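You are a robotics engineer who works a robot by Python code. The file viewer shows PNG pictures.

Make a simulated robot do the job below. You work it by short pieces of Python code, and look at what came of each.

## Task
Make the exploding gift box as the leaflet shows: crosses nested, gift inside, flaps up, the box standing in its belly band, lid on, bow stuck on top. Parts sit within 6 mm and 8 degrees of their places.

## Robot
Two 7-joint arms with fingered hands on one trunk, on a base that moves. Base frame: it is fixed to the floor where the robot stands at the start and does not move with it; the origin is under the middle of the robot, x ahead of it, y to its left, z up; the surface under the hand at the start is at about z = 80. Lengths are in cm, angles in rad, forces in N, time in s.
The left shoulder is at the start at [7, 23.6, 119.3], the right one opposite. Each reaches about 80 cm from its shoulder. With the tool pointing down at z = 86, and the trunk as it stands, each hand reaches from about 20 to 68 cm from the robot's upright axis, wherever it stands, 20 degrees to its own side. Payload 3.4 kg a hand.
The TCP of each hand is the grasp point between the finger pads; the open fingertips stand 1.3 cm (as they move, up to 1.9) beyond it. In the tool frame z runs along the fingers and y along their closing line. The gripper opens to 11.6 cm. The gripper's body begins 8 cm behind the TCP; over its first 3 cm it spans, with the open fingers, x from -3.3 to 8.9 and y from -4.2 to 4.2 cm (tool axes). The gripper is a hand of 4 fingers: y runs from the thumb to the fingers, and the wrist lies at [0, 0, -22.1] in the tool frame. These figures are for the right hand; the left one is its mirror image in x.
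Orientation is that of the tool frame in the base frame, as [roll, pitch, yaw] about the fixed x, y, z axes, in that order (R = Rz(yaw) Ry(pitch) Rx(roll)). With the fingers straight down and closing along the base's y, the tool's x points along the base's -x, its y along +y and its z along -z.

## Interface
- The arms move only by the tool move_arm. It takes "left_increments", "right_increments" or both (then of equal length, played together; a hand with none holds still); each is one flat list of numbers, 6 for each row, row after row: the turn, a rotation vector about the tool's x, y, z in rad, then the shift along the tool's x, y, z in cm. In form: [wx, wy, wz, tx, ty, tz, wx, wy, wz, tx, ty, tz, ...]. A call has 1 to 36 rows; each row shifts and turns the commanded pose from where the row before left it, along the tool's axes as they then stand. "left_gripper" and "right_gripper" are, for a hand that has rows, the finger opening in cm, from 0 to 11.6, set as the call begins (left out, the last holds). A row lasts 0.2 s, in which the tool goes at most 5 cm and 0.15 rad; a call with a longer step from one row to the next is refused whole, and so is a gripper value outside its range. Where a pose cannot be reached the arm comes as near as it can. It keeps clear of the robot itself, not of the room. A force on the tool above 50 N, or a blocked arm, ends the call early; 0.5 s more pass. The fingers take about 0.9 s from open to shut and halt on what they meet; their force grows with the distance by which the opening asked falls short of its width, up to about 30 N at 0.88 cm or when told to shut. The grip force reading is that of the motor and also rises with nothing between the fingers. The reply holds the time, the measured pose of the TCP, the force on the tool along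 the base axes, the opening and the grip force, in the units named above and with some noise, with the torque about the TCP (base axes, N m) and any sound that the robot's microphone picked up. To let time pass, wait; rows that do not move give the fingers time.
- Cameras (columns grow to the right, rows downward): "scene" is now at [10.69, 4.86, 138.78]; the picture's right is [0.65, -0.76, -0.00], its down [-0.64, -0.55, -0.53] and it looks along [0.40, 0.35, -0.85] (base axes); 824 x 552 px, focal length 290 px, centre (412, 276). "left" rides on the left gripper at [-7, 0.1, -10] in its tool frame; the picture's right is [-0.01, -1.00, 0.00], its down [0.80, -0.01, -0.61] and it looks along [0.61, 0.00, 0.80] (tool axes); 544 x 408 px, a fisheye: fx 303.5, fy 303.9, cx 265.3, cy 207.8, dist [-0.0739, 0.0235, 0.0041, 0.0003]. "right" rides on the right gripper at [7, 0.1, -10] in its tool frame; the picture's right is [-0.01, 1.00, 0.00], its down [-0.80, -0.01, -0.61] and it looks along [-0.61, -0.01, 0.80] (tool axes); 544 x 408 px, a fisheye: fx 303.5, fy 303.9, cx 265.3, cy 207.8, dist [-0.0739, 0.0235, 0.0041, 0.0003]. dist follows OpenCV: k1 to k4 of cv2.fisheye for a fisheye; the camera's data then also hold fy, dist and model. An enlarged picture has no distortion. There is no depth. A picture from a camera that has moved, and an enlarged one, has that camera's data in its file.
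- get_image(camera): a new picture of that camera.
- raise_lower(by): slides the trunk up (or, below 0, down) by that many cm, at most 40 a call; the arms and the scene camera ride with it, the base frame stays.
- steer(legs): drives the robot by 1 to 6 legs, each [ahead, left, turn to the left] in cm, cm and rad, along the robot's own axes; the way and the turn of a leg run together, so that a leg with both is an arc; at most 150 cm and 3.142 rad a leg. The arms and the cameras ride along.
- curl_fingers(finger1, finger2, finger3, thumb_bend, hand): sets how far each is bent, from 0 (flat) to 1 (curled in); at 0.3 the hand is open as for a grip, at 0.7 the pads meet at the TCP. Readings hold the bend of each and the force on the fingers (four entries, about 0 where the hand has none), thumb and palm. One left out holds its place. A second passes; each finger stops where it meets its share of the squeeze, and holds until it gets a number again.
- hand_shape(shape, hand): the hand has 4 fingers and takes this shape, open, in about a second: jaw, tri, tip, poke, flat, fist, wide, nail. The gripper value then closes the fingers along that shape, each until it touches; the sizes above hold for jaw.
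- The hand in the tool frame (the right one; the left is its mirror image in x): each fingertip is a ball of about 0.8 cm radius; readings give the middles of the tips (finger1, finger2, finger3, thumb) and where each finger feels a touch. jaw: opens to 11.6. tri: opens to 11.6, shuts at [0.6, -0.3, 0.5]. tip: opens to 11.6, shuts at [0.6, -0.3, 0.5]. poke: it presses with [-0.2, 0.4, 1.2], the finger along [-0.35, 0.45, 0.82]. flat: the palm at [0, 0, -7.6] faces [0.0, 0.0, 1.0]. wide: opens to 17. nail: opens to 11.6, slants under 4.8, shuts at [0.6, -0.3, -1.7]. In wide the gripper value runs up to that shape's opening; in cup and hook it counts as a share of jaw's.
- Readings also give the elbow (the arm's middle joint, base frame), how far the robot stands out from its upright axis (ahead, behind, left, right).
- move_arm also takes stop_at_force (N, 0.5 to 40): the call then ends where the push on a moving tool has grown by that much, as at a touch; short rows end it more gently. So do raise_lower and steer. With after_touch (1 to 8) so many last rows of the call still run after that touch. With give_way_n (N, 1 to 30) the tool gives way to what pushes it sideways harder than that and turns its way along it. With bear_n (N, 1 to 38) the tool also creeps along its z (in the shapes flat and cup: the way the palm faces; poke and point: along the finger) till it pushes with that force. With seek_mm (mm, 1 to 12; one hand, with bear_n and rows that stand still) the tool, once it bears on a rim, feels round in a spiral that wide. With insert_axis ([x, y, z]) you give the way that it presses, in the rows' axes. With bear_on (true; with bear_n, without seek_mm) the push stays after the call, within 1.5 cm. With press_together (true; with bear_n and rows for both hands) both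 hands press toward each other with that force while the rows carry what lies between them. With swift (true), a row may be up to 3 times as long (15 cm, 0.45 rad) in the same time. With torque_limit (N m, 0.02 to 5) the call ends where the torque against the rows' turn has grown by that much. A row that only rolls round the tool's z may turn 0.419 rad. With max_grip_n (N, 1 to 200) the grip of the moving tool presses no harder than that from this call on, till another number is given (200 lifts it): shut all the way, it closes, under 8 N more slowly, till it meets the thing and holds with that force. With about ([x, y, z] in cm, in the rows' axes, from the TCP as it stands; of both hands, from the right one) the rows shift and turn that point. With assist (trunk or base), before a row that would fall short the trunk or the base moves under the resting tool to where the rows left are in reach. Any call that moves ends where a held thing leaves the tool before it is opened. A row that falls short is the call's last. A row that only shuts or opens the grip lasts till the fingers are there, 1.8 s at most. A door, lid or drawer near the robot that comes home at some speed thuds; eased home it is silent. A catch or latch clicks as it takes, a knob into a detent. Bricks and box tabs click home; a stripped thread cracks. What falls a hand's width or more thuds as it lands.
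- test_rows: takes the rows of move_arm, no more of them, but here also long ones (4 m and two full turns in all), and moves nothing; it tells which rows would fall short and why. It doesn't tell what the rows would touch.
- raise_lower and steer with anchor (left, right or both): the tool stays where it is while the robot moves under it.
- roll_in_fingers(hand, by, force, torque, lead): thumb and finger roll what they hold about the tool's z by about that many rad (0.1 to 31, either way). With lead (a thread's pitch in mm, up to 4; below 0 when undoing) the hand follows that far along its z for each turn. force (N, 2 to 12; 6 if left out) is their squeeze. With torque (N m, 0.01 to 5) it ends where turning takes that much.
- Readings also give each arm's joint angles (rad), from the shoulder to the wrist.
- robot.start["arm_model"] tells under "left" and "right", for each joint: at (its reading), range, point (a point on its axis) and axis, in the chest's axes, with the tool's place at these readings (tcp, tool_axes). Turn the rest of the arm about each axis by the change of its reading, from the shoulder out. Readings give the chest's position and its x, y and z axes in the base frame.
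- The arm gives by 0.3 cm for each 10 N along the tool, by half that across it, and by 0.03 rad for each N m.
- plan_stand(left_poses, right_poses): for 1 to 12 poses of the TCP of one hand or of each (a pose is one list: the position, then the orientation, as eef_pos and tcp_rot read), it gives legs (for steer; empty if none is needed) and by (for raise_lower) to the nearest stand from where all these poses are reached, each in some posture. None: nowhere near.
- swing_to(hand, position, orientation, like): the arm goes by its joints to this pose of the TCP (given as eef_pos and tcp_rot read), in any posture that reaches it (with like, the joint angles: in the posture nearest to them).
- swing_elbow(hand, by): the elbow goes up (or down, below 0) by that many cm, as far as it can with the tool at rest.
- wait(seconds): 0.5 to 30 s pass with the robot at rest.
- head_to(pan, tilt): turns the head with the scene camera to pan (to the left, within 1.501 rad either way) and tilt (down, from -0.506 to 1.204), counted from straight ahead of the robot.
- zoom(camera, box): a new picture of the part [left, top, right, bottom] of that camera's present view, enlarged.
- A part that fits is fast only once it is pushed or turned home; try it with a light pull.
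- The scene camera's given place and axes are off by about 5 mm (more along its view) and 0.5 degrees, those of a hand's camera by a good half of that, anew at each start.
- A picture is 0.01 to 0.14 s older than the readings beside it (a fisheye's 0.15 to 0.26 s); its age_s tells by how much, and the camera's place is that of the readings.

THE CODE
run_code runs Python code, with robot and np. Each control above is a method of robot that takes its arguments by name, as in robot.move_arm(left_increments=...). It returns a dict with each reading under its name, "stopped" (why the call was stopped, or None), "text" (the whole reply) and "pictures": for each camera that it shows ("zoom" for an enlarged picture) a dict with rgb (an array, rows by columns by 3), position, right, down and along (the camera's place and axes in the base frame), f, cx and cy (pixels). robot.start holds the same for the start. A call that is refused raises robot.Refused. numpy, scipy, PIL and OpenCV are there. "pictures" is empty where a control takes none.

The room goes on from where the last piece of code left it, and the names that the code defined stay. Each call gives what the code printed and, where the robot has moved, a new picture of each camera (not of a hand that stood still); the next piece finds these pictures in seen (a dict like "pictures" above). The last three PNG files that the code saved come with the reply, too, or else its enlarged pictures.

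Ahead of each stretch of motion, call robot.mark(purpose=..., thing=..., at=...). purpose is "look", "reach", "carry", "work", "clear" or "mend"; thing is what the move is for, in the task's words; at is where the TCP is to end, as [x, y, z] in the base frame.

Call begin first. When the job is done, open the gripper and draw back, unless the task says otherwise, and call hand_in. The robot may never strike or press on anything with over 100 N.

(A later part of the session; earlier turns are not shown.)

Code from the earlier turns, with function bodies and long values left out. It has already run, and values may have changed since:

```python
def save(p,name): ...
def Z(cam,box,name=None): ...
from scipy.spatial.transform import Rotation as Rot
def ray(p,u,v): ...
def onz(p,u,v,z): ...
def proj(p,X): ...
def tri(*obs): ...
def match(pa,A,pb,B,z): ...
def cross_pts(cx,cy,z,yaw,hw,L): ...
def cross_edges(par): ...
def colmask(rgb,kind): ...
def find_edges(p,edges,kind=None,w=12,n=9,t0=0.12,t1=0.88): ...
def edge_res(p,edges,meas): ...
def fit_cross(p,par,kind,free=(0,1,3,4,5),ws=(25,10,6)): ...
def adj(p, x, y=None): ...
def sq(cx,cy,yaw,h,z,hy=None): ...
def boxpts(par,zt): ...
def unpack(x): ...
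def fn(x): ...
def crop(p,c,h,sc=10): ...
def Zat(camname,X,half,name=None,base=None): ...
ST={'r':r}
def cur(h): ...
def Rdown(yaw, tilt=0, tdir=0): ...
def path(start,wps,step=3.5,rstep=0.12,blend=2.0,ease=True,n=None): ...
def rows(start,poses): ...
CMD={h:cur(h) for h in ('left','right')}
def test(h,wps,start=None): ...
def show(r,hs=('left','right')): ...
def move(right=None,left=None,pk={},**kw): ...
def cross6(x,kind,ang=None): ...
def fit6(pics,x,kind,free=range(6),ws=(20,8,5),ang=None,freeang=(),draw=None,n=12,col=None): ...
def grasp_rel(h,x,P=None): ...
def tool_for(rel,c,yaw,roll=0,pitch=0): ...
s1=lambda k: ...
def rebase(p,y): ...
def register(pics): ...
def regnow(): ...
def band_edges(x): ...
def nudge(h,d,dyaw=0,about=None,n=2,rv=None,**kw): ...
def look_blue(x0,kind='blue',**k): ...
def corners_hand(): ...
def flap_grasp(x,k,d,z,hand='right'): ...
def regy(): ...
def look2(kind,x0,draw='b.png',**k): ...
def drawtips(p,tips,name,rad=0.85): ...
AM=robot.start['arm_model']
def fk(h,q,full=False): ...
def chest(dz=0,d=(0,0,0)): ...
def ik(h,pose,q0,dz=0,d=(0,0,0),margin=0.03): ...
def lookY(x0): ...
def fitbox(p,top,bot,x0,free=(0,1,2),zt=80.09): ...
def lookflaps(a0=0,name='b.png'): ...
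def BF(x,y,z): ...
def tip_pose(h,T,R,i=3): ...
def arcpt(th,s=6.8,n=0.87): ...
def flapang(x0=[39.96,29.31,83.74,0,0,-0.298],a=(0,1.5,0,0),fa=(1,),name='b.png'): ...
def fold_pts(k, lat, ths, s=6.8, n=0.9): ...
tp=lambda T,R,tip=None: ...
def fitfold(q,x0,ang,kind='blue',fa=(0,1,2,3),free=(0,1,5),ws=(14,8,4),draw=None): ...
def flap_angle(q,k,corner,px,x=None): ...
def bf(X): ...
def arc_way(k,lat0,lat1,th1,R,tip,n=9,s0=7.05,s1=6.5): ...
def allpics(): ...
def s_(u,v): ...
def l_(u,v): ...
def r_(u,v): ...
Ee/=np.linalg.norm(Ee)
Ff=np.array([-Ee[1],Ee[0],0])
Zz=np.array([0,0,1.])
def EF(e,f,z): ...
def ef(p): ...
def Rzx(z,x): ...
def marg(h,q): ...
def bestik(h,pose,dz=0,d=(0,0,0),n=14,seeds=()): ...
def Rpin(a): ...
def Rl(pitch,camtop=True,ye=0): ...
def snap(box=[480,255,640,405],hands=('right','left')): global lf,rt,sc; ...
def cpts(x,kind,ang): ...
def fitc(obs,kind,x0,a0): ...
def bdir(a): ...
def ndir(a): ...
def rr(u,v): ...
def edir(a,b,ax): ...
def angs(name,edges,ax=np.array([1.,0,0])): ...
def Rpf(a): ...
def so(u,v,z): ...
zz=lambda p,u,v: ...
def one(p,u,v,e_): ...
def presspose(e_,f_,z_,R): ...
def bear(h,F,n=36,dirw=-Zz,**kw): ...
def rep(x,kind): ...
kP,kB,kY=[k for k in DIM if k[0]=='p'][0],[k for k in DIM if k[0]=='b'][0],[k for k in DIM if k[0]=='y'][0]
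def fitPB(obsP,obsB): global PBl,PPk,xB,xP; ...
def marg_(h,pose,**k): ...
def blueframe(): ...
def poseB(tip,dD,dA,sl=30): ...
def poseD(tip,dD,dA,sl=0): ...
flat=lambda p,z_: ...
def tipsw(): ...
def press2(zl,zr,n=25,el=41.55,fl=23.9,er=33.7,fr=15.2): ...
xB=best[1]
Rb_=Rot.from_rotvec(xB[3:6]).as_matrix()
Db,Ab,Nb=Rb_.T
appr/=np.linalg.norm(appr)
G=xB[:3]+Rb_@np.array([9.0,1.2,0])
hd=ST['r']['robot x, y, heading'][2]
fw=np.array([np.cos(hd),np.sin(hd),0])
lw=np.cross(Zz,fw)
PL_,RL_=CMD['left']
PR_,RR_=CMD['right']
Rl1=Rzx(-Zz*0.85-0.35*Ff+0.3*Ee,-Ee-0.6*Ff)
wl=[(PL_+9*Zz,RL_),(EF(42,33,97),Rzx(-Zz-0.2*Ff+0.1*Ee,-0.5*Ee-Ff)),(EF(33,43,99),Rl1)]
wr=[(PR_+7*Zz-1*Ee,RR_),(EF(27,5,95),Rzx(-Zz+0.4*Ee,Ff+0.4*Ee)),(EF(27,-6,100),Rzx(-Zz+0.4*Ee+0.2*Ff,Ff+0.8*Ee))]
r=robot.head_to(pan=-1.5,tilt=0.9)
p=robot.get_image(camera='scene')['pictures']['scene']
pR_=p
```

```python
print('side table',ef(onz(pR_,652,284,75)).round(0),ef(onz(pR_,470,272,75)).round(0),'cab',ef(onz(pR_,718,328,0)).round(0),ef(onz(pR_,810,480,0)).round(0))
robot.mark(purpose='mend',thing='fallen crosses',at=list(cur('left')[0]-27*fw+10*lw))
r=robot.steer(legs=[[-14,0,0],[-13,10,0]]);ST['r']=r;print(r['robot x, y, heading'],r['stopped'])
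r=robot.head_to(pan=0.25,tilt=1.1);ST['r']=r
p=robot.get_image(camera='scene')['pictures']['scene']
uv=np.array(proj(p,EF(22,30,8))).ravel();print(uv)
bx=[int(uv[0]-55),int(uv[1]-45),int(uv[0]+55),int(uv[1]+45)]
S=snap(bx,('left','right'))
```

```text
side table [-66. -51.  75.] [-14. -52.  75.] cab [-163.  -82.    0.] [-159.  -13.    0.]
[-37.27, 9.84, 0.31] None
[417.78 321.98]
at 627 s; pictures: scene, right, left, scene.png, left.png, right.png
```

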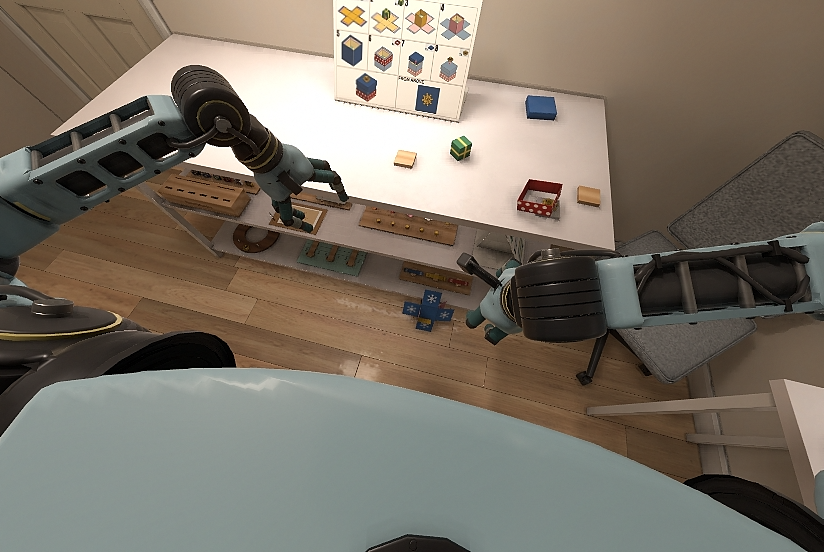

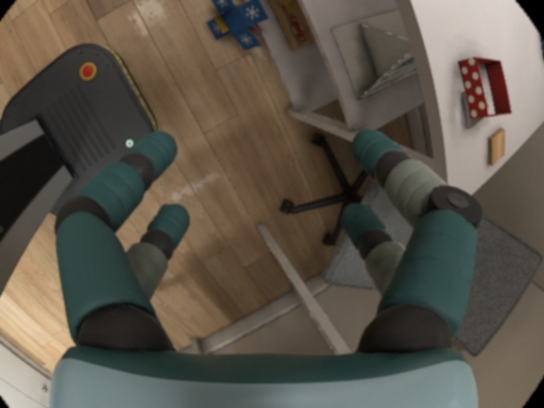

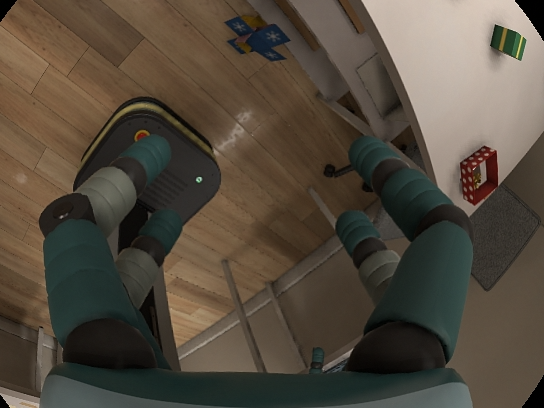

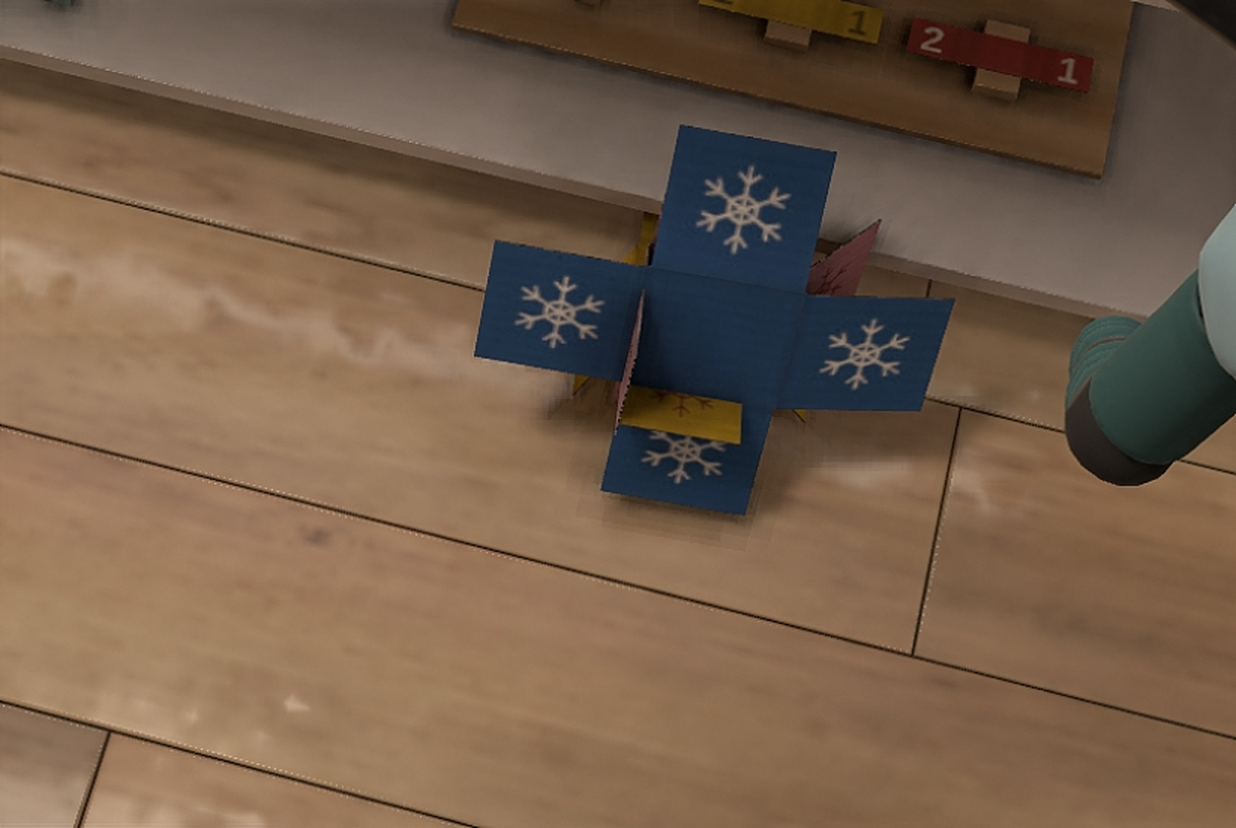

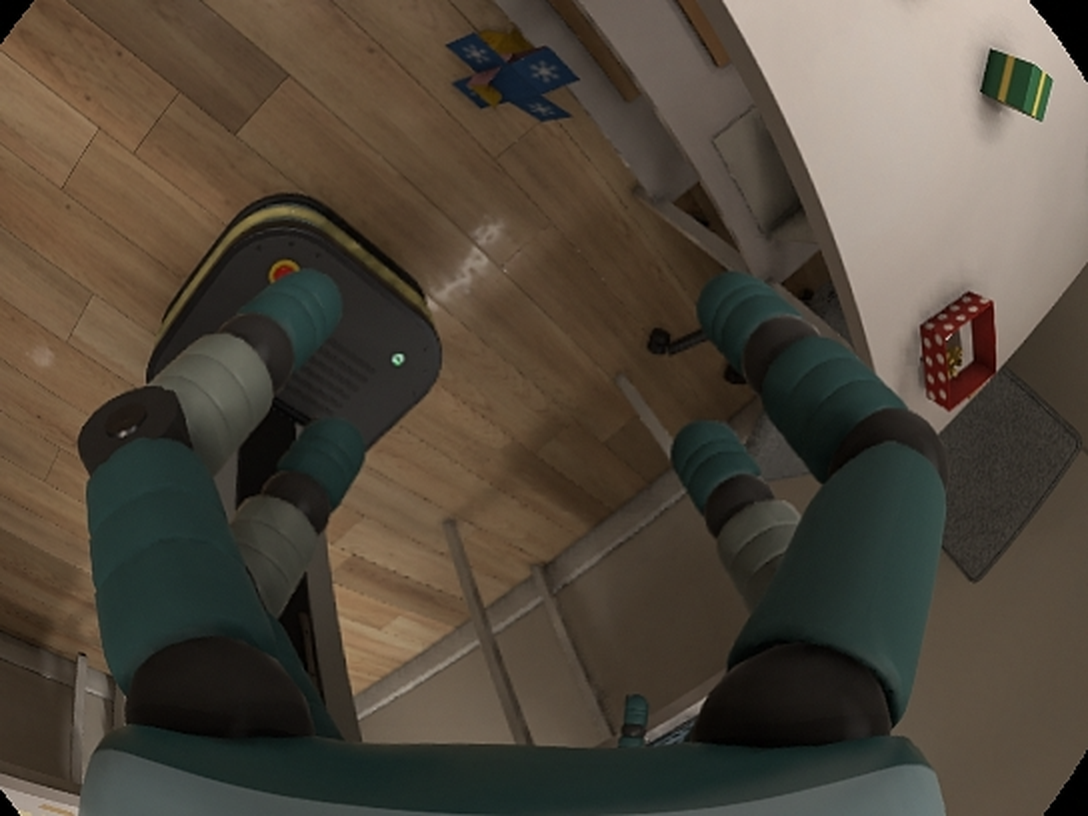

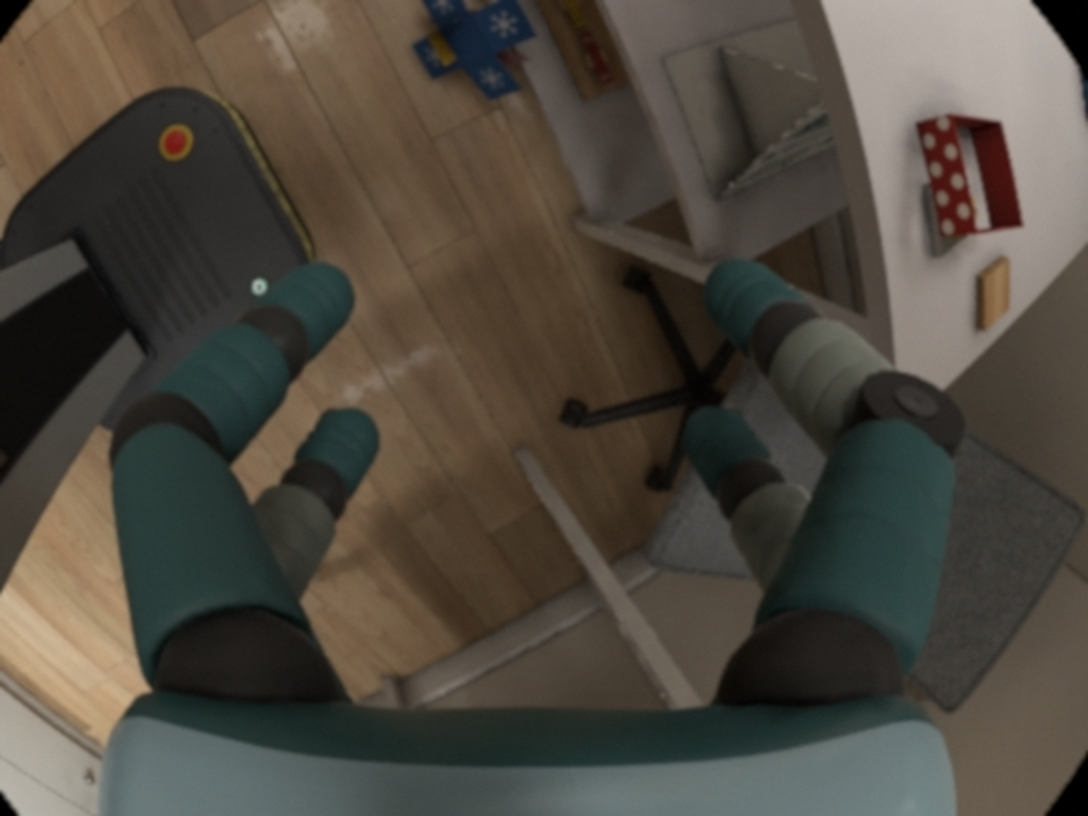

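```python
p=seen['scene'];print('chair',ef(onz(p,668,382,45)).round(0),ef(onz(p,612,330,45)).round(0),'elbow',ef(np.array(ST['r']['right_elbow'])).round(0),ST['r']['trunk travel left (down, up)'])
robot.mark(purpose='mend',thing='fallen crosses',at=list(cur('left')[0]-56*Zz))
r=robot.raise_lower(by=-40);ST['r']=r;print(r['stopped'],r['trunk travel left (down, up)'])
r=robot.raise_lower(by=-16);ST['r']=r;print(r['stopped'],r['trunk travel left (down, up)'],r['chest position']);show(r)
p=robot.get_image(camera='scene')['pictures']['scene']
uv=np.array(proj(p,EF(24,30,12))).ravel();print(uv)
bx=[int(uv[0]-80),int(uv[1]-60),int(uv[0]+80),int(uv[1]+60)]
S=snap(bx,('left','right'))
```

```text
chair [  9. -52.  45.] [ 22. -36.  45.] elbow [ -2. -17. 121.] [-72.2, 21.8]
None [-32.2, 61.8]
None [-16.2, 77.8] [-36.97, 10.2, 65.66]
t 636.0 stopped None
left pos [-4.86, 49.03, 42.01] rot [-2.817, -0.056, -1.96] F [1.1, 0.8, 0.6] T [0.02, -0.01, 0.0] w 7.05 gf 0.0 ff [0.0, 0.0, 0.0, 0.0, 0.1, 0.0]
   tips [[-1.87, 4.17, 0.48], [1.99, 4.27, 0.51], [1.88, -4.25, 0.54], [-1.82, -4.24, 0.54]] q [0.499, 1.356, -0.52, 2.176, -1.682, 1.342, 0.012] elbow [-40.16, 61.41, 60.82]
right pos [-3.86, 12.88, 39.88] rot [2.809, -0.182, 1.518] F [-0.7, 0.2, -1.2] T [0.02, -0.01, -0.01] w 7.05 gf 0.0 ff [0.1, 0.0, 0.0, 0.0, 0.1, 0.0]
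   tips [[1.88, 4.31, 0.37], [-1.97, 4.33, 0.36], [-1.86, -4.39, 0.53], [1.9, -4.3, 0.48]] q [1.585, 0.644, -1.803, 2.512, 1.023, -1.508, 2.311] elbow [3.33, -16.93, 65.32]
[422.86 251.83]
at 637 s; pictures: scene, right, left, scene.png, left.png, right.png
```

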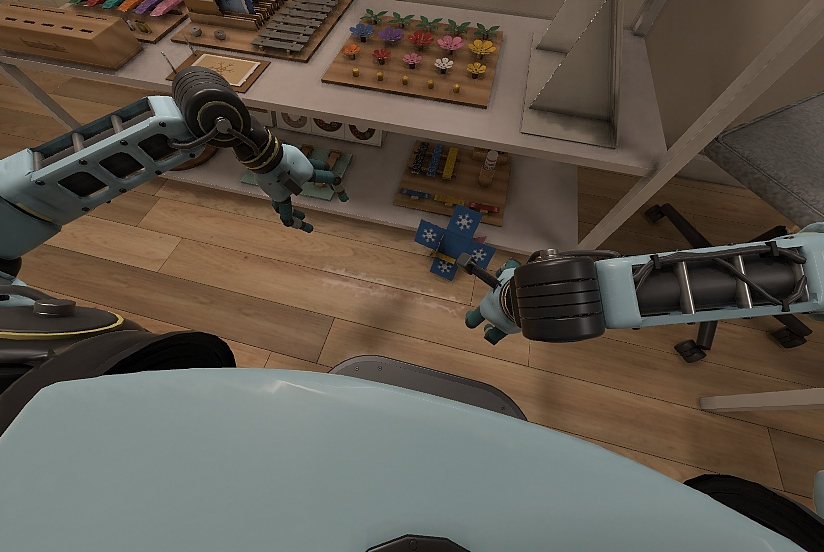

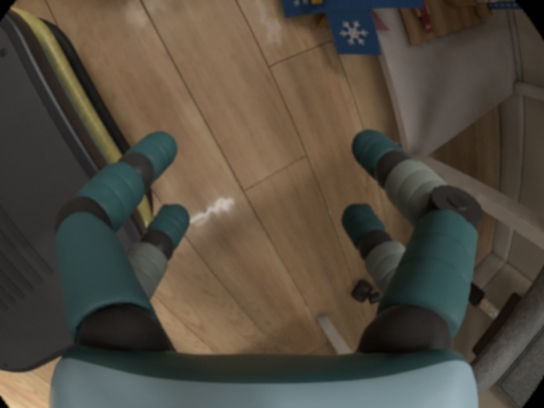

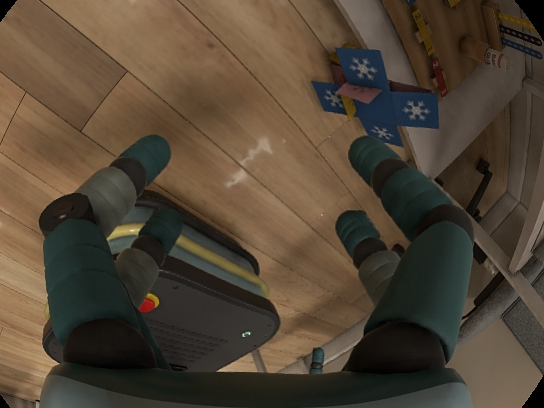

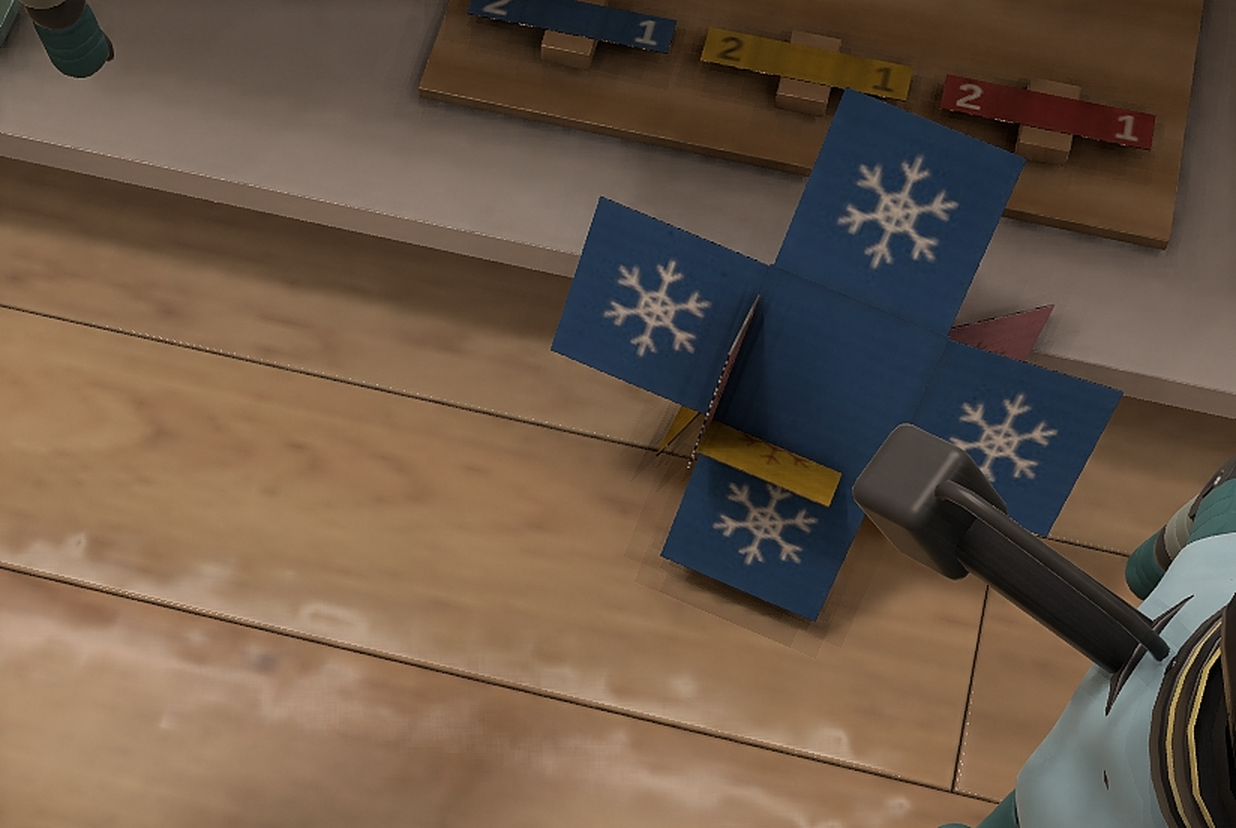

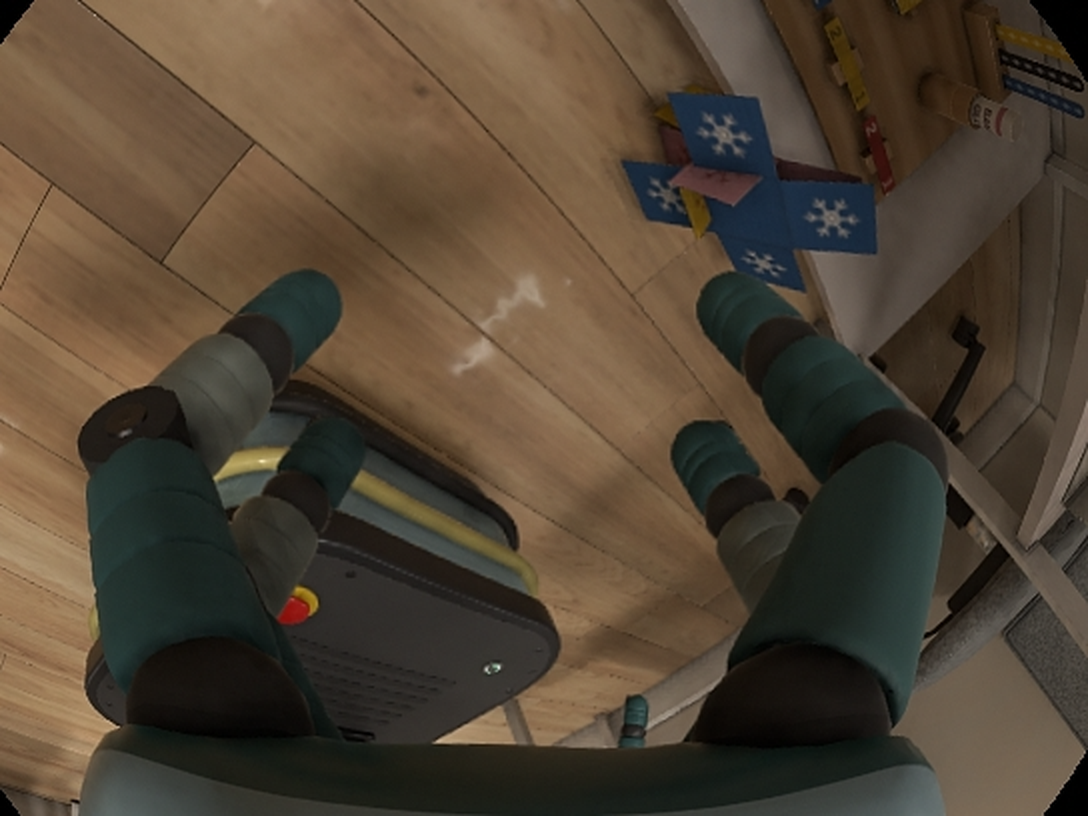

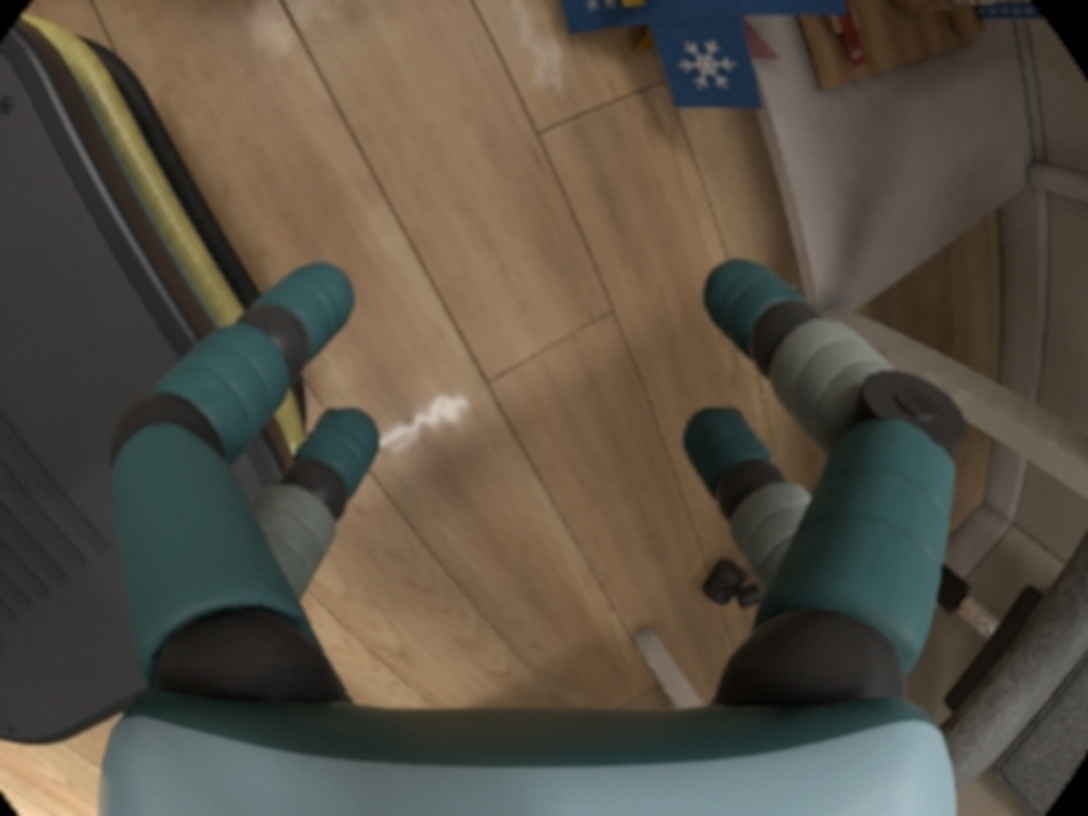

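```python
ob={'AtD':[s_(847,88),l_(875,184)],'AtB':[s_(1025,158),l_(877,254)],'DtA':[s_(601,197),l_(758,97)],'DtC':[s_(552,349),l_(669,93)],'CtD':[s_(660,555),l_(621,160)],'CtB':[s_(817,620),l_(647,221),r_(570,34)],'BtA':[s_(1122,391),l_(805,292),r_(761,108)],'BtC':[r_(676,108)],'AhD':[s_(772,264),l_(779,180)],'AhB':[s_(948,337)]}
xB[:3]=EF(24,25,12);xB,e=fitc(ob,kB,xB[:6],np.zeros(4));print(np.abs(e).max(1));PBl=rep(xB,kB);print({k:ef(PBl[k]).round(1).tolist() for k in ('AtD','AtB','BtA','BtC')})
# shelf edge: intersect two planes
def line3(o1,o2):
    n=[];c=[]
    for (p,u1,v1),(p_,u2,v2) in (o1,o2):
        o,d1=ray(p,u1,v1);_,d2=ray(p,u2,v2);m=np.cross(d1,d2);n.append(m/np.linalg.norm(m));c.append(n[-1]@o)
    return n,c
n_,c_=line3((s_(0,132),s_(580,255)),(r_(775,110),r_(820,300)))
for f_ in (20,40): print('shelf edge',ef(np.linalg.solve(np.array(n_+[Ff]),np.array(c_+[f_]))).round(1))
Rb_=Rot.from_rotvec(xB[3:6]).as_matrix();Db,Ab,Nb=Rb_.T
print('A',ef(Ab).round(2))
```

```text
[0.04 0.02 0.09 0.21 0.04 0.08 0.06 0.08 0.1  0.08 0.12 0.18 0.14 0.14 0.38 0.19 0.24 0.11 0.18 0.06]
blue c [27.84 21.8  12.14] n [ 0.87 -0.11 -0.49] D [0.17 0.98 0.09] ang DABC [ 1. 13. 12.  0.]
   {'DhC': [26.7, 26.3, 9.1], 'DhA': [30.3, 25.1, 15.9], 'BhC': [25.3, 18.5, 8.4], 'BhA': [29.0, 17.3, 15.2], 'DtC': [28.1, 34.0, 9.8], 'DtA': [31.7, 32.7, 16.5], 'CtD': [23.0, 27.5, 2.2], 'CtB': [21.7, 19.9, 1.6]}
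{'AtD': [35.5, 23.6, 21.7], 'AtB': [34.1, 16.0, 21.0], 'BtA': [29.1, 9.6, 13.7], 'BtC': [25.4, 10.8, 7.0]}
shelf edge [29.4 20.  15.1]
shelf edge [28.  40.  17.6]
A [ 0.47 -0.16  0.87]
at 637 s; pictures: none, as the robot has not moved
```

```python
X,e=tri(r_(820,312),l_(858,352));print('shelf corner',ef(X).round(1),e)
def pdgrasp(back=0):
    Rb_=Rot.from_rotvec(xB[3:6]).as_matrix();Db,Ab,Nb=Rb_.T
    return (xB[:3]+Rb_@np.array([3.99,0.2,-2.9-back]),Rzx(Nb,Ab))
CMD['left']=cur('left');CMD['right']=cur('right')
pre=pdgrasp(7);g=pdgrasp(0)
wr=[(EF(10,18,31),Rzx(-Zz*0.8+0.6*Ee,Ff*0.6+0.8*Ee+0.6*Zz)),pre]
test('right',wr+[g]);print(marg_('right',g))
# hand-over pose: tangle pulled 14 cm back and 14 up
Rb_=Rot.from_rotvec(xB[3:6]).as_matrix();Db,Ab,Nb=Rb_.T
sh=-16*Ee+14*Zz+2*Ff
appr=-(Db+0.5*Ab);appr/=np.linalg.norm(appr);G=xB[:3]+sh+Rb_@np.array([9.0,1.0,0])
for sg in (1,-1):
    y_=sg*Nb;Rg_=np.stack([np.cross(y_,appr),y_,appr],1);print(sg,ef(-Rg_[:,0]).round(2),marg_('left',(G,Rg_),n=8))
print(marg_('right',(g[0]+sh,g[1])))
```

```text
shelf corner [ 35.3 -15.5   6.9] [0.32, 0.32]
right hand would fall short: row 2, 3 (row 2: the arm would meet the robot's body; short by 3.0 cm and 0.14 rad; no clear posture reaches the last pose from here; it does with the base 0.0 cm ahead and 10.0 to the left and the trunk moved by -15.0; with assist the robot looks for a place from which the rows are in reach)
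right fingertips at the last pose, as now bent (base frame): [[18.3, 28.9, 15.2], [16.4, 28.9, 11.9], [15.2, 37.4, 12.6], [17.1, 37.4, 15.9]]
[]
1 [ 0.34 -0.58  0.74] [(0.35, [0.65, 0.44, -0.65, 0.92, 1.75, -1.66, 0.29])]
-1 [-0.34  0.58 -0.74] [(0.66, [1.08, 0.6, -1.67, 0.92, -0.55, 1.35, 0.08])]
[(0.35, [0.19, -0.05, -1.25, 1.55, 2.27, 1.43, -0.07])]
at 642 s; pictures: scene
```

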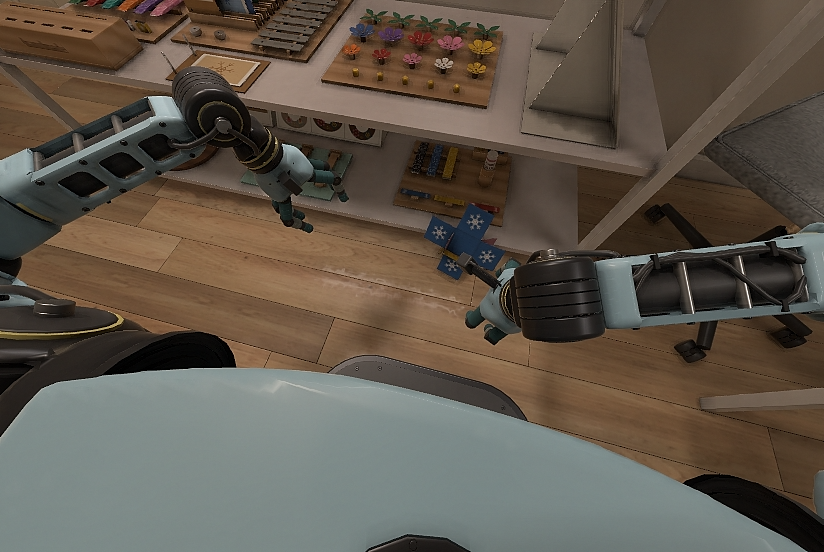

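```python
def bdgrasp(sg,k=0.5,back=0,loc=(9.2,0.8,0)):
    Rb_=Rot.from_rotvec(xB[3:6]).as_matrix();Db,Ab,Nb=Rb_.T
    appr=-(Db+k*Ab);appr/=np.linalg.norm(appr);y_=sg*Nb
    return (xB[:3]+Rb_@np.array(loc)-back*appr,np.stack([np.cross(y_,appr),y_,appr],1))
xB[:3]+=-3*Ff+1*Ee
for sg in (1,-1):
  for k in (0.5,1.0):
    for dz,ah in ((-12,0),(-12,8),(-5,8)):
        print(sg,k,dz,ah,marg_('left',bdgrasp(sg,k),dz=dz,d=ah*fw,n=8))
print(ST['r']['left_joint angles'])
```

```text
1 0.5 -12 0 []
1 0.5 -12 8 []
1 0.5 -5 8 []
1 1.0 -12 0 []
1 1.0 -12 8 []
1 1.0 -5 8 []
-1 0.5 -12 0 []
-1 0.5 -12 8 []
-1 0.5 -5 8 []
-1 1.0 -12 0 []
-1 1.0 -12 8 []
-1 1.0 -5 8 []
[0.499, 1.356, -0.52, 2.176, -1.682, 1.342, 0.012]
at 642 s; pictures: none, as the robot has not moved
```

```python
g=bdgrasp(-1,0.8);print(ef(g[0]).round(1),ef(g[1][:,2]).round(2),'wrist',ef(g[0]-22.1*g[1][:,2]).round(1),'chest',ef(np.array(ST['r']['chest position'])).round(1))
for sg in (1,-1):
  for ah,lf_,dz in ((12,0,-12),(18,0,-12),(15,-8,-12),(15,-8,-15),(22,-5,-12)):
        print(sg,ah,lf_,dz,marg_('left',bdgrasp(sg,0.8),dz=dz,d=ah*fw+lf_*lw,n=8))
def pose6(p): return list(map(float,p[0]))+list(map(float,Rot.from_matrix(p[1]).as_euler('xyz')))
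for sg in (1,-1): print(robot.plan_stand(left_poses=[pose6(bdgrasp(sg,0.8)),pose6(bdgrasp(sg,0.8,8))])['text'])
```

```text
[30.8 27.7 13.7] [-0.43 -0.67 -0.61] wrist [40.2 42.4 27.2] chest [-31.8  21.5  65.7]
1 12 0 -12 []
1 18 0 -12 [(0.52, [0.81, 0.43, -1.06, 0.96, 1.84, -1.49, 0.39])]
1 15 -8 -12 [(0.43, [1.03, 0.43, -1.4, 0.6, 2.17, -1.57, 0.1])]
1 15 -8 -15 [(0.35, [0.93, 0.49, -1.05, 0.79, 1.9, -1.66, 0.25])]
1 22 -5 -12 [(0.35, [0.51, 0.52, -0.65, 1.23, 1.59, -1.66, 0.43])]
-1 12 0 -12 []
-1 18 0 -12 [(0.72, [1.09, 0.49, -1.64, 0.96, -0.81, 1.29, 0.27])]
-1 15 -8 -12 [(0.46, [1.06, 0.43, -1.51, 0.6, -0.88, 1.55, 0.08])]
-1 15 -8 -15 [(0.47, [1.1, 0.54, -1.5, 0.79, -0.88, 1.53, 0.18])]
-1 22 -5 -12 [(0.51, [0.67, 0.64, -0.97, 1.23, -1.3, 1.5, 0.41])]
legs: [[22.5, 0.0, 0.0], [0.0, 0.0, -0.262]]
by: -10.0
legs: [[22.5, 0.0, 0.0], [0.0, 0.0, -0.262]]
by: -10.0
at 646 s; pictures: scene
```

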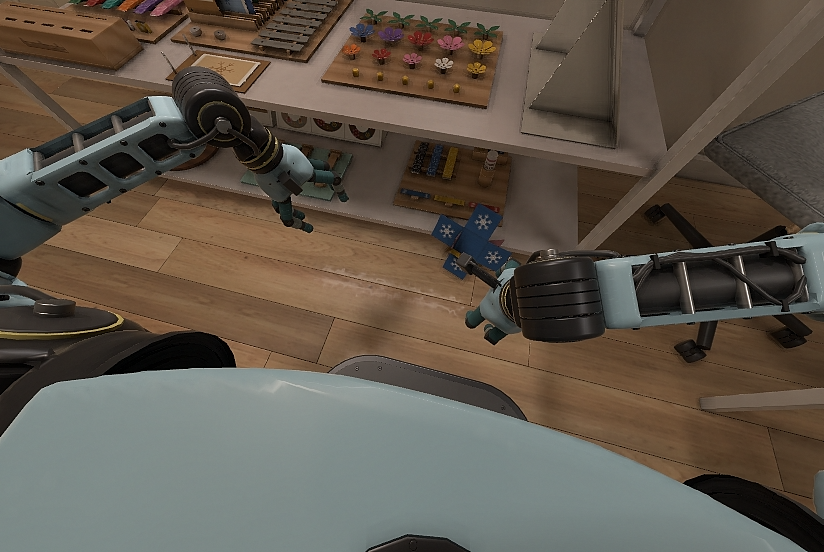

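```python
S=snap([400,185,540,295],('left','right'))
```

```text
at 651 s; pictures: scene.png, left.png, right.png
```

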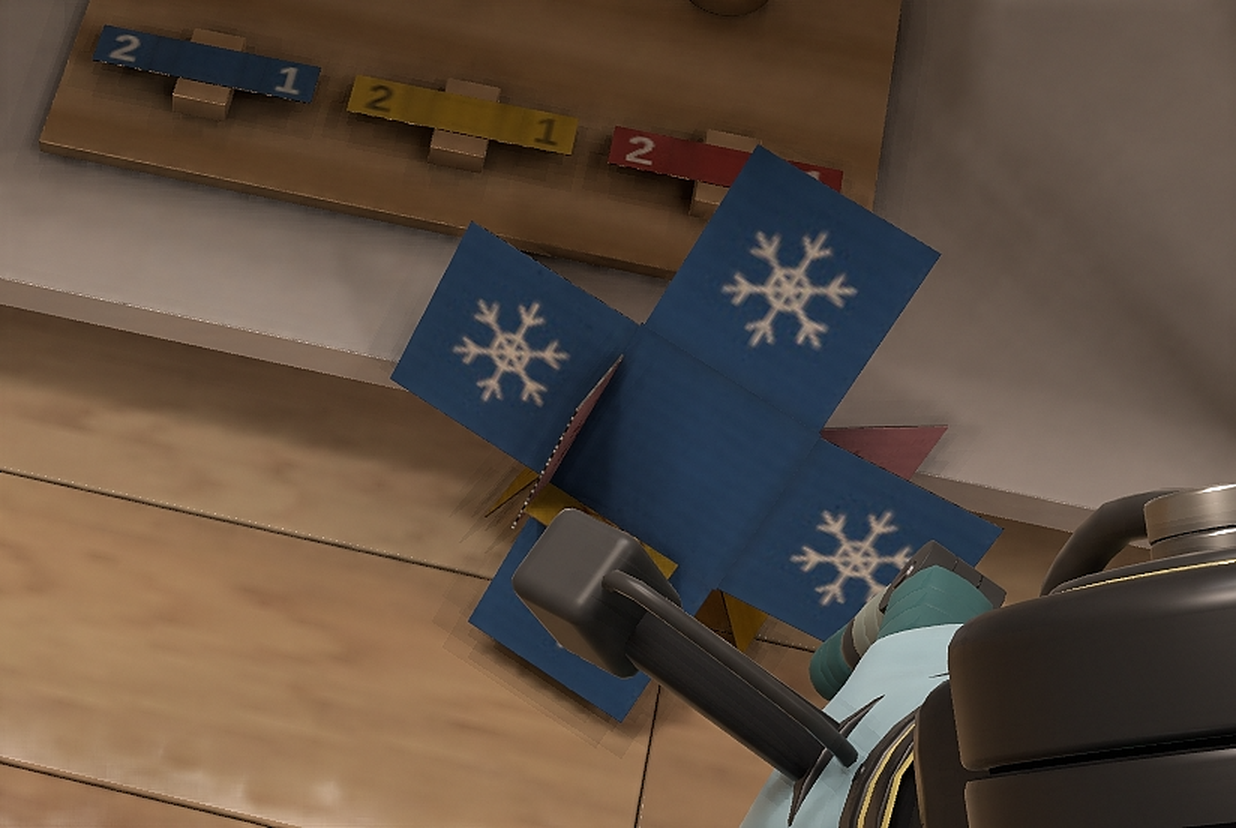

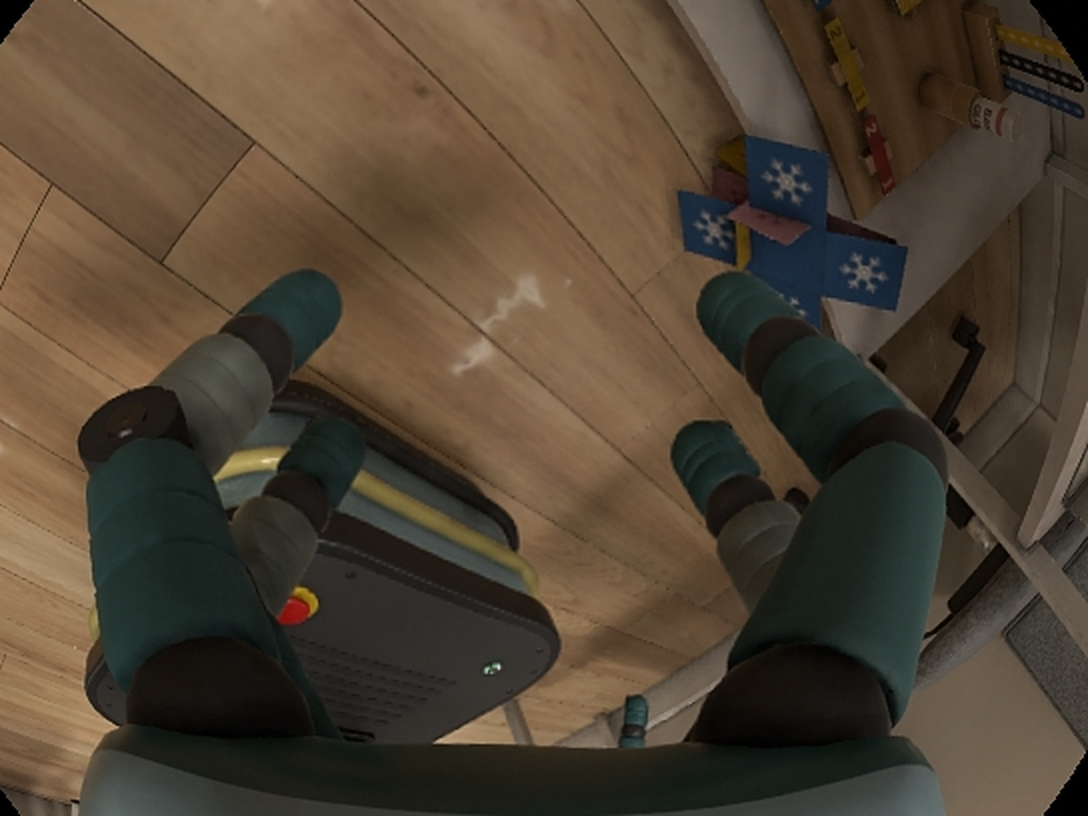

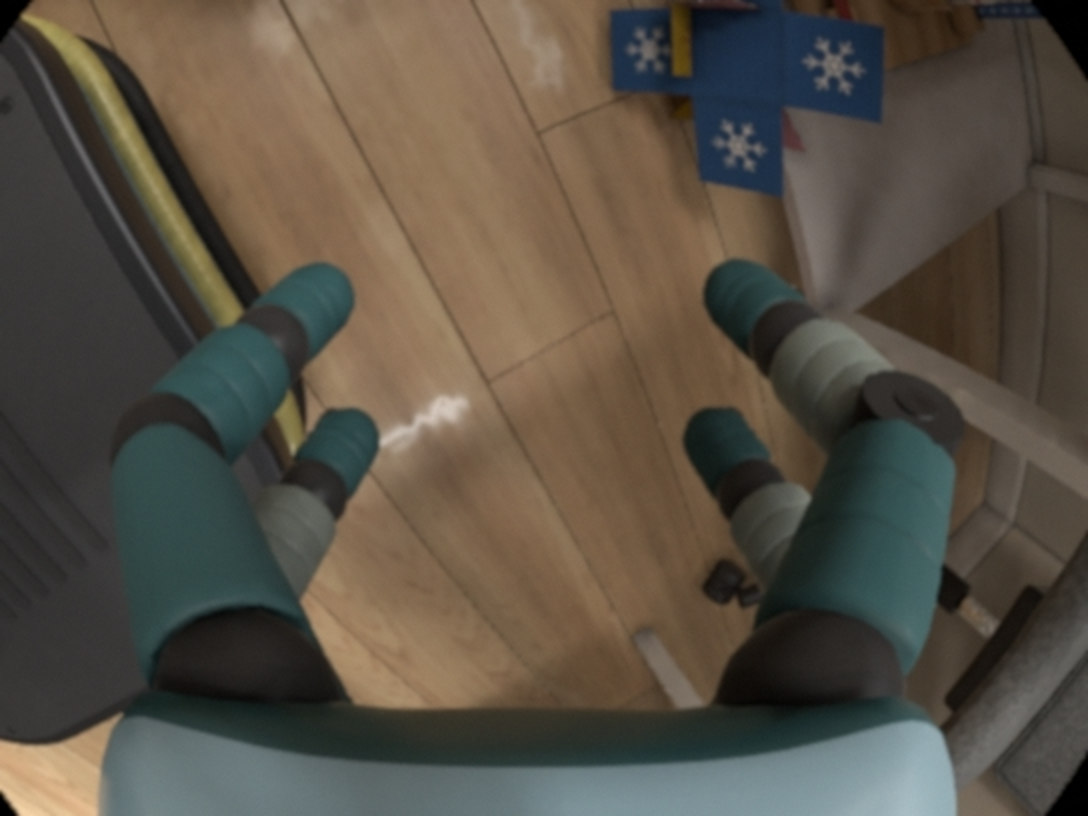

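```python
ob={'AtD':[s_(759,144),l_(907,248),r_(884,27)],'AtB':[s_(941,255),l_(895,311),r_(881,122)],'DtA':[s_(472,221),l_(829,154)],'DtC':[s_(391,377),l_(746,136)],'CtD':[s_(469,622),l_(678,191),r_(611,11)],'CtB':[s_(621,723),l_(685,251),r_(613,90)],'BtA':[s_(1004,530),r_(782,197)],'BtC':[r_(700,180)],'AhD':[s_(642,323)],'AhB':[s_(821,431),r_(783,105)]}
xB,e=fitc(ob,kB,xB[:6],xB[6:]);print(np.abs(e).max(1));PBl=rep(xB,kB)
g=pdgrasp(0);print(ef(g[0]).round(1),ef(g[1][:,2]).round(2))
for h in ('right','left'):
  for sg in (1,-1):
    R=g[1]@np.diag([sg,sg,1.])
    for ah,lf_,dz in ((0,0,-12),(5,0,-12),(0,0,-15),(5,-8,-12)):
        print(h,sg,ah,lf_,dz,marg_(h,(g[0],R),dz=dz,d=ah*fw+lf_*lw,n=8))
```

```text
[0.06 0.36 0.26 0.07 0.36 0.15 0.11 0.16 0.17 0.08 0.1  0.15 0.31 0.11 0.25 0.2  0.09 0.12 0.07 0.17 0.13 0.19]
blue c [29.5  14.27 12.34] n [ 0.82 -0.29 -0.49] D [0.37 0.92 0.08] ang DABC [-1. 15. 12. -0.]
   {'DhC': [29.3, 18.9, 9.3], 'DhA': [32.6, 17.0, 16.0], 'BhC': [26.4, 11.6, 8.6], 'BhA': [29.6, 9.6, 15.4], 'DtC': [32.2, 26.2, 10.0], 'DtA': [35.5, 24.2, 16.8], 'CtD': [25.9, 20.8, 2.4], 'CtB': [23.0, 13.7, 1.8]}
[28.7 18.7 14.3] [ 0.82 -0.29 -0.49]
right 1 0 0 -12 [(0.15, [0.84, -0.04, -1.48, 0.99, -0.23, -1.3, -2.85])]
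right 1 5 0 -12 [(0.35, [0.98, 0.04, -1.79, 1.24, -0.01, -1.48, -2.65])]
right 1 0 0 -15 [(0.15, [0.4, -0.25, -0.67, 1.12, 2.22, 1.11, -0.2])]
right 1 5 -8 -12 [(0.11, [0.75, -0.29, -1.45, 0.82, -0.35, -1.37, -2.84])]
right -1 0 0 -12 [(0.35, [0.75, -0.05, -1.33, 0.99, -0.37, -1.27, 0.21])]
right -1 5 0 -12 [(0.45, [0.71, 0.05, -1.42, 1.24, -0.36, -1.44, 0.25])]
right -1 0 0 -15 [(0.41, [0.85, 0.01, -1.44, 1.12, -0.22, -1.37, 0.22])]
right -1 5 -8 -12 [(0.09, [0.98, -0.31, -1.87, 0.81, 0.11, -1.4, 0.5])]
left 1 0 0 -12 [(0.7, [0.87, 0.3, -1.55, 1.31, -0.22, -0.74, -0.16])]
left 1 5 0 -12 [(0.72, [1.03, 0.35, -1.84, 1.52, -0.21, -0.92, 0.09])]
left 1 0 0 -15 [(0.74, [1.0, 0.34, -1.65, 1.41, -0.11, -0.81, -0.12])]
left 1 5 -8 -12 [(0.85, [0.76, 0.62, -1.5, 1.66, -0.31, -0.77, -0.15])]
left -1 0 0 -12 [(0.38, [0.29, -0.02, -0.62, 1.31, -0.32, -0.57, 2.02])]
left -1 5 0 -12 [(0.59, [0.29, 0.19, -0.88, 1.52, -0.4, -0.71, 2.36])]
left -1 0 0 -15 [(0.44, [0.33, 0.04, -0.67, 1.41, -0.26, -0.67, 2.04])]
left -1 5 -8 -12 [(0.66, [0.09, 0.26, -0.59, 1.66, -0.18, -0.59, 1.98])]
at 651 s; pictures: none, as the robot has not moved
```

```python
def pdl(back=0):
    g=pdgrasp(back);return (g[0],g[1]@np.diag([-1,-1,1.]))
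CMD['left']=cur('left');CMD['right']=cur('right')
pre=pdl(10);pre=(pre[0]-2*Ff+14*Zz,pre[1])
wr=[(EF(8,-6,48),Rzx(-Zz+0.8*Ee+0.2*Ff,Ff+0.3*Ee))]
rv=Rot.from_matrix(CMD['left'][1].T@pre[1]).as_rotvec();print(rv)
wl=[pre]
test('right',wr);test('left',wl)
```

```text
[ 0.3  -0.8   1.31]
right hand would fall short: row 1 (row 1: joint 4 at its end (1 is at the shoulder); short by 22.3 cm and 0.367 rad; the last pose is in reach with the trunk moved by -15.0 cm; with assist the robot looks for a place from which the rows are in reach)
right fingertips at the last pose, as now bent (base frame): [[12.7, -1.0, 50.7], [13.6, -4.6, 49.7], [6.6, -4.8, 44.6], [5.8, -1.2, 45.7]]
left hand would fall short: row 1 (row 1: joint 3, 5 at its end (1 is at the shoulder); short by 2.8 cm and 0.157 rad; another posture of the arm reaches the last pose; with assist the robot looks for a place from which the rows are in reach)
left fingertips at the last pose, as now bent (base frame): [[14.7, 29.0, 34.8], [12.9, 29.5, 31.5], [12.4, 20.9, 30.8], [14.2, 20.6, 34.0]]
at 655 s; pictures: scene
```

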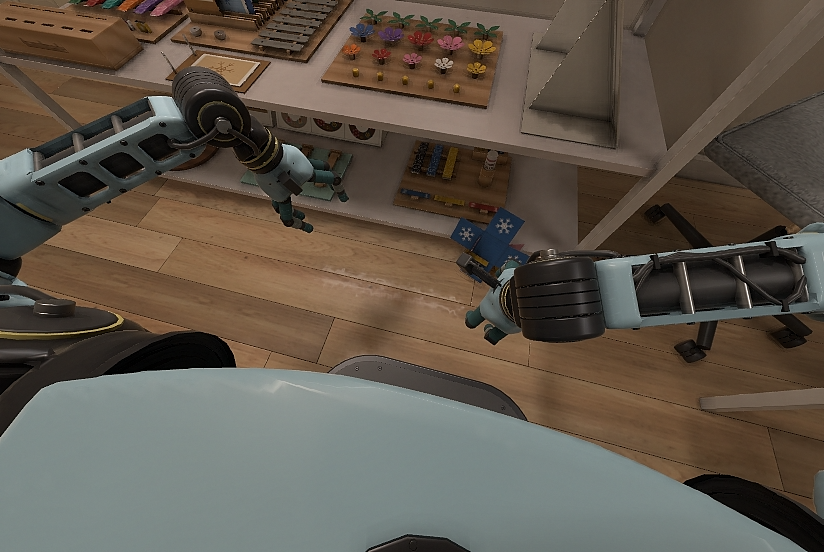

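```python
def fkw(h,q,dz=0):
    c,C=chest(dz);p,R=fk(h,np.array(q));return c+C@p,C@R
pr_=fkw('right',[1.0,0.95,-1.3,2.1,1.2,-0.9,2.0]);print(ef(pr_[0]).round(0),ef(pr_[1][:,2]).round(2))
pre=pdl(11);pre=(pre[0]-6*Ff+14*Zz,pre[1]);print(ef(pre[0]).round(0))
b=bestik('left',pre,seeds=[np.array([0.6,0.2,-1.1,1.5,-0.3,-0.7,2.2])]);print(b[:3])
```

```text
[12. 14. 38.] [ 0.28  0.55 -0.79]
[20. 16. 34.]
[(np.float64(0.62), array([ 0.36,  0.24, -1.02,  1.8 , -0.34, -1.02,  2.38])), (np.float64(0.61), array([ 0.32,  0.21, -0.98,  1.8 , -0.36, -1.01,  2.34])), (np.float64(0.5), array([ 0.17,  0.09, -0.82,  1.8 , -0.4 , -0.94,  2.14]))]
at 655 s; pictures: none, as the robot has not moved
```

```python
wr=[(EF(17,-7,44),Rzx(-Zz+0.3*Ee+0.15*Ff,Ff+0.4*Ee))]
t=robot.test_rows(right_increments=rows(CMD['right'],wr));print(t['text'])
robot.mark(purpose='mend',thing='fallen crosses',at=list(pre[0]-14*Zz))
if 'every row' in t['text']:
    r=move(right=wr)
    e6=pose6(pre)
    r=robot.swing_to(hand='left',position=e6[:3],orientation=e6[3:],like=[0.36,0.24,-1.02,1.8,-0.34,-1.02,2.38]);ST['r']=r
    r=robot.raise_lower(by=-14);ST['r']=r;show(r);CMD['left']=cur('left');CMD['right']=cur('right')
    p=robot.get_image(camera='scene')['pictures']['scene'];uv=np.array(proj(p,EF(29,8,12))).ravel()
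    S=snap([int(uv[0]-90),int(uv[1]-65),int(uv[0]+90),int(uv[1]+65)],('left','right'))
```

```text
every row is in reach
right fingertips at the last pose, as now bent (base frame): [[22.6, 0.5, 45.0], [22.5, -3.1, 44.1], [14.2, -2.7, 42.2], [14.2, 1.0, 43.1]]
t 662.9 stopped None
right pos [18.2, -1.1, 44.11] rot [2.915, -0.233, 1.569] F [0.0, -0.9, -0.4] T [-0.01, 0.0, -0.01] w 7.05 gf 0.1 ff [0.0, 0.0, 0.0, 0.0, 0.0, 0.0]
   tips [[1.88, 4.31, 0.37], [-1.97, 4.33, 0.36], [-1.86, -4.39, 0.53], [1.9, -4.3, 0.48]] q [1.691, 1.25, -1.724, 1.979, 1.504, -1.204, 1.08] elbow [-4.78, -30.87, 67.06]
  + right joints allow a turn about the tool's z of : [1.92, -4.014]
t 668.8 stopped None
left pos [13.54, 21.36, 22.21] rot [2.957, 1.054, 2.921] F [0.3, 0.1, -0.6] T [0.0, 0.0, -0.01] w 7.02 gf 0.0 ff [0.1, 0.1, 0.0, 0.0, 0.0, 0.0]
   tips [[-1.9, 4.31, 0.48], [1.99, 4.27, 0.51], [1.88, -4.25, 0.54], [-1.82, -4.24, 0.54]] q [0.304, 0.206, -0.974, 1.808, -0.368, -1.005, 2.321] elbow [-29.02, 40.75, 29.15]
right pos [18.21, -1.15, 32.66] rot [2.915, -0.235, 1.569] F [-0.6, -0.5, 0.3] T [0.0, 0.01, 0.0] w 7.05 gf 0.0 ff [0.1, 0.0, 0.0, 0.0, 0.0, 0.0]
   tips [[1.88, 4.31, 0.37], [-1.97, 4.33, 0.36], [-1.86, -4.39, 0.53], [1.9, -4.3, 0.48]] q [1.705, 1.25, -1.74, 1.981, 1.506, -1.199, 1.082] elbow [-4.79, -30.5, 55.28]
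  + left hand out of reach, approached as far as the arm can : row 1 (row 1: the arm would meet the robot's body; short by 2.6 cm and 0.0 rad)
at 670 s; pictures: scene, right, left, scene.png, left.png, right.png
```

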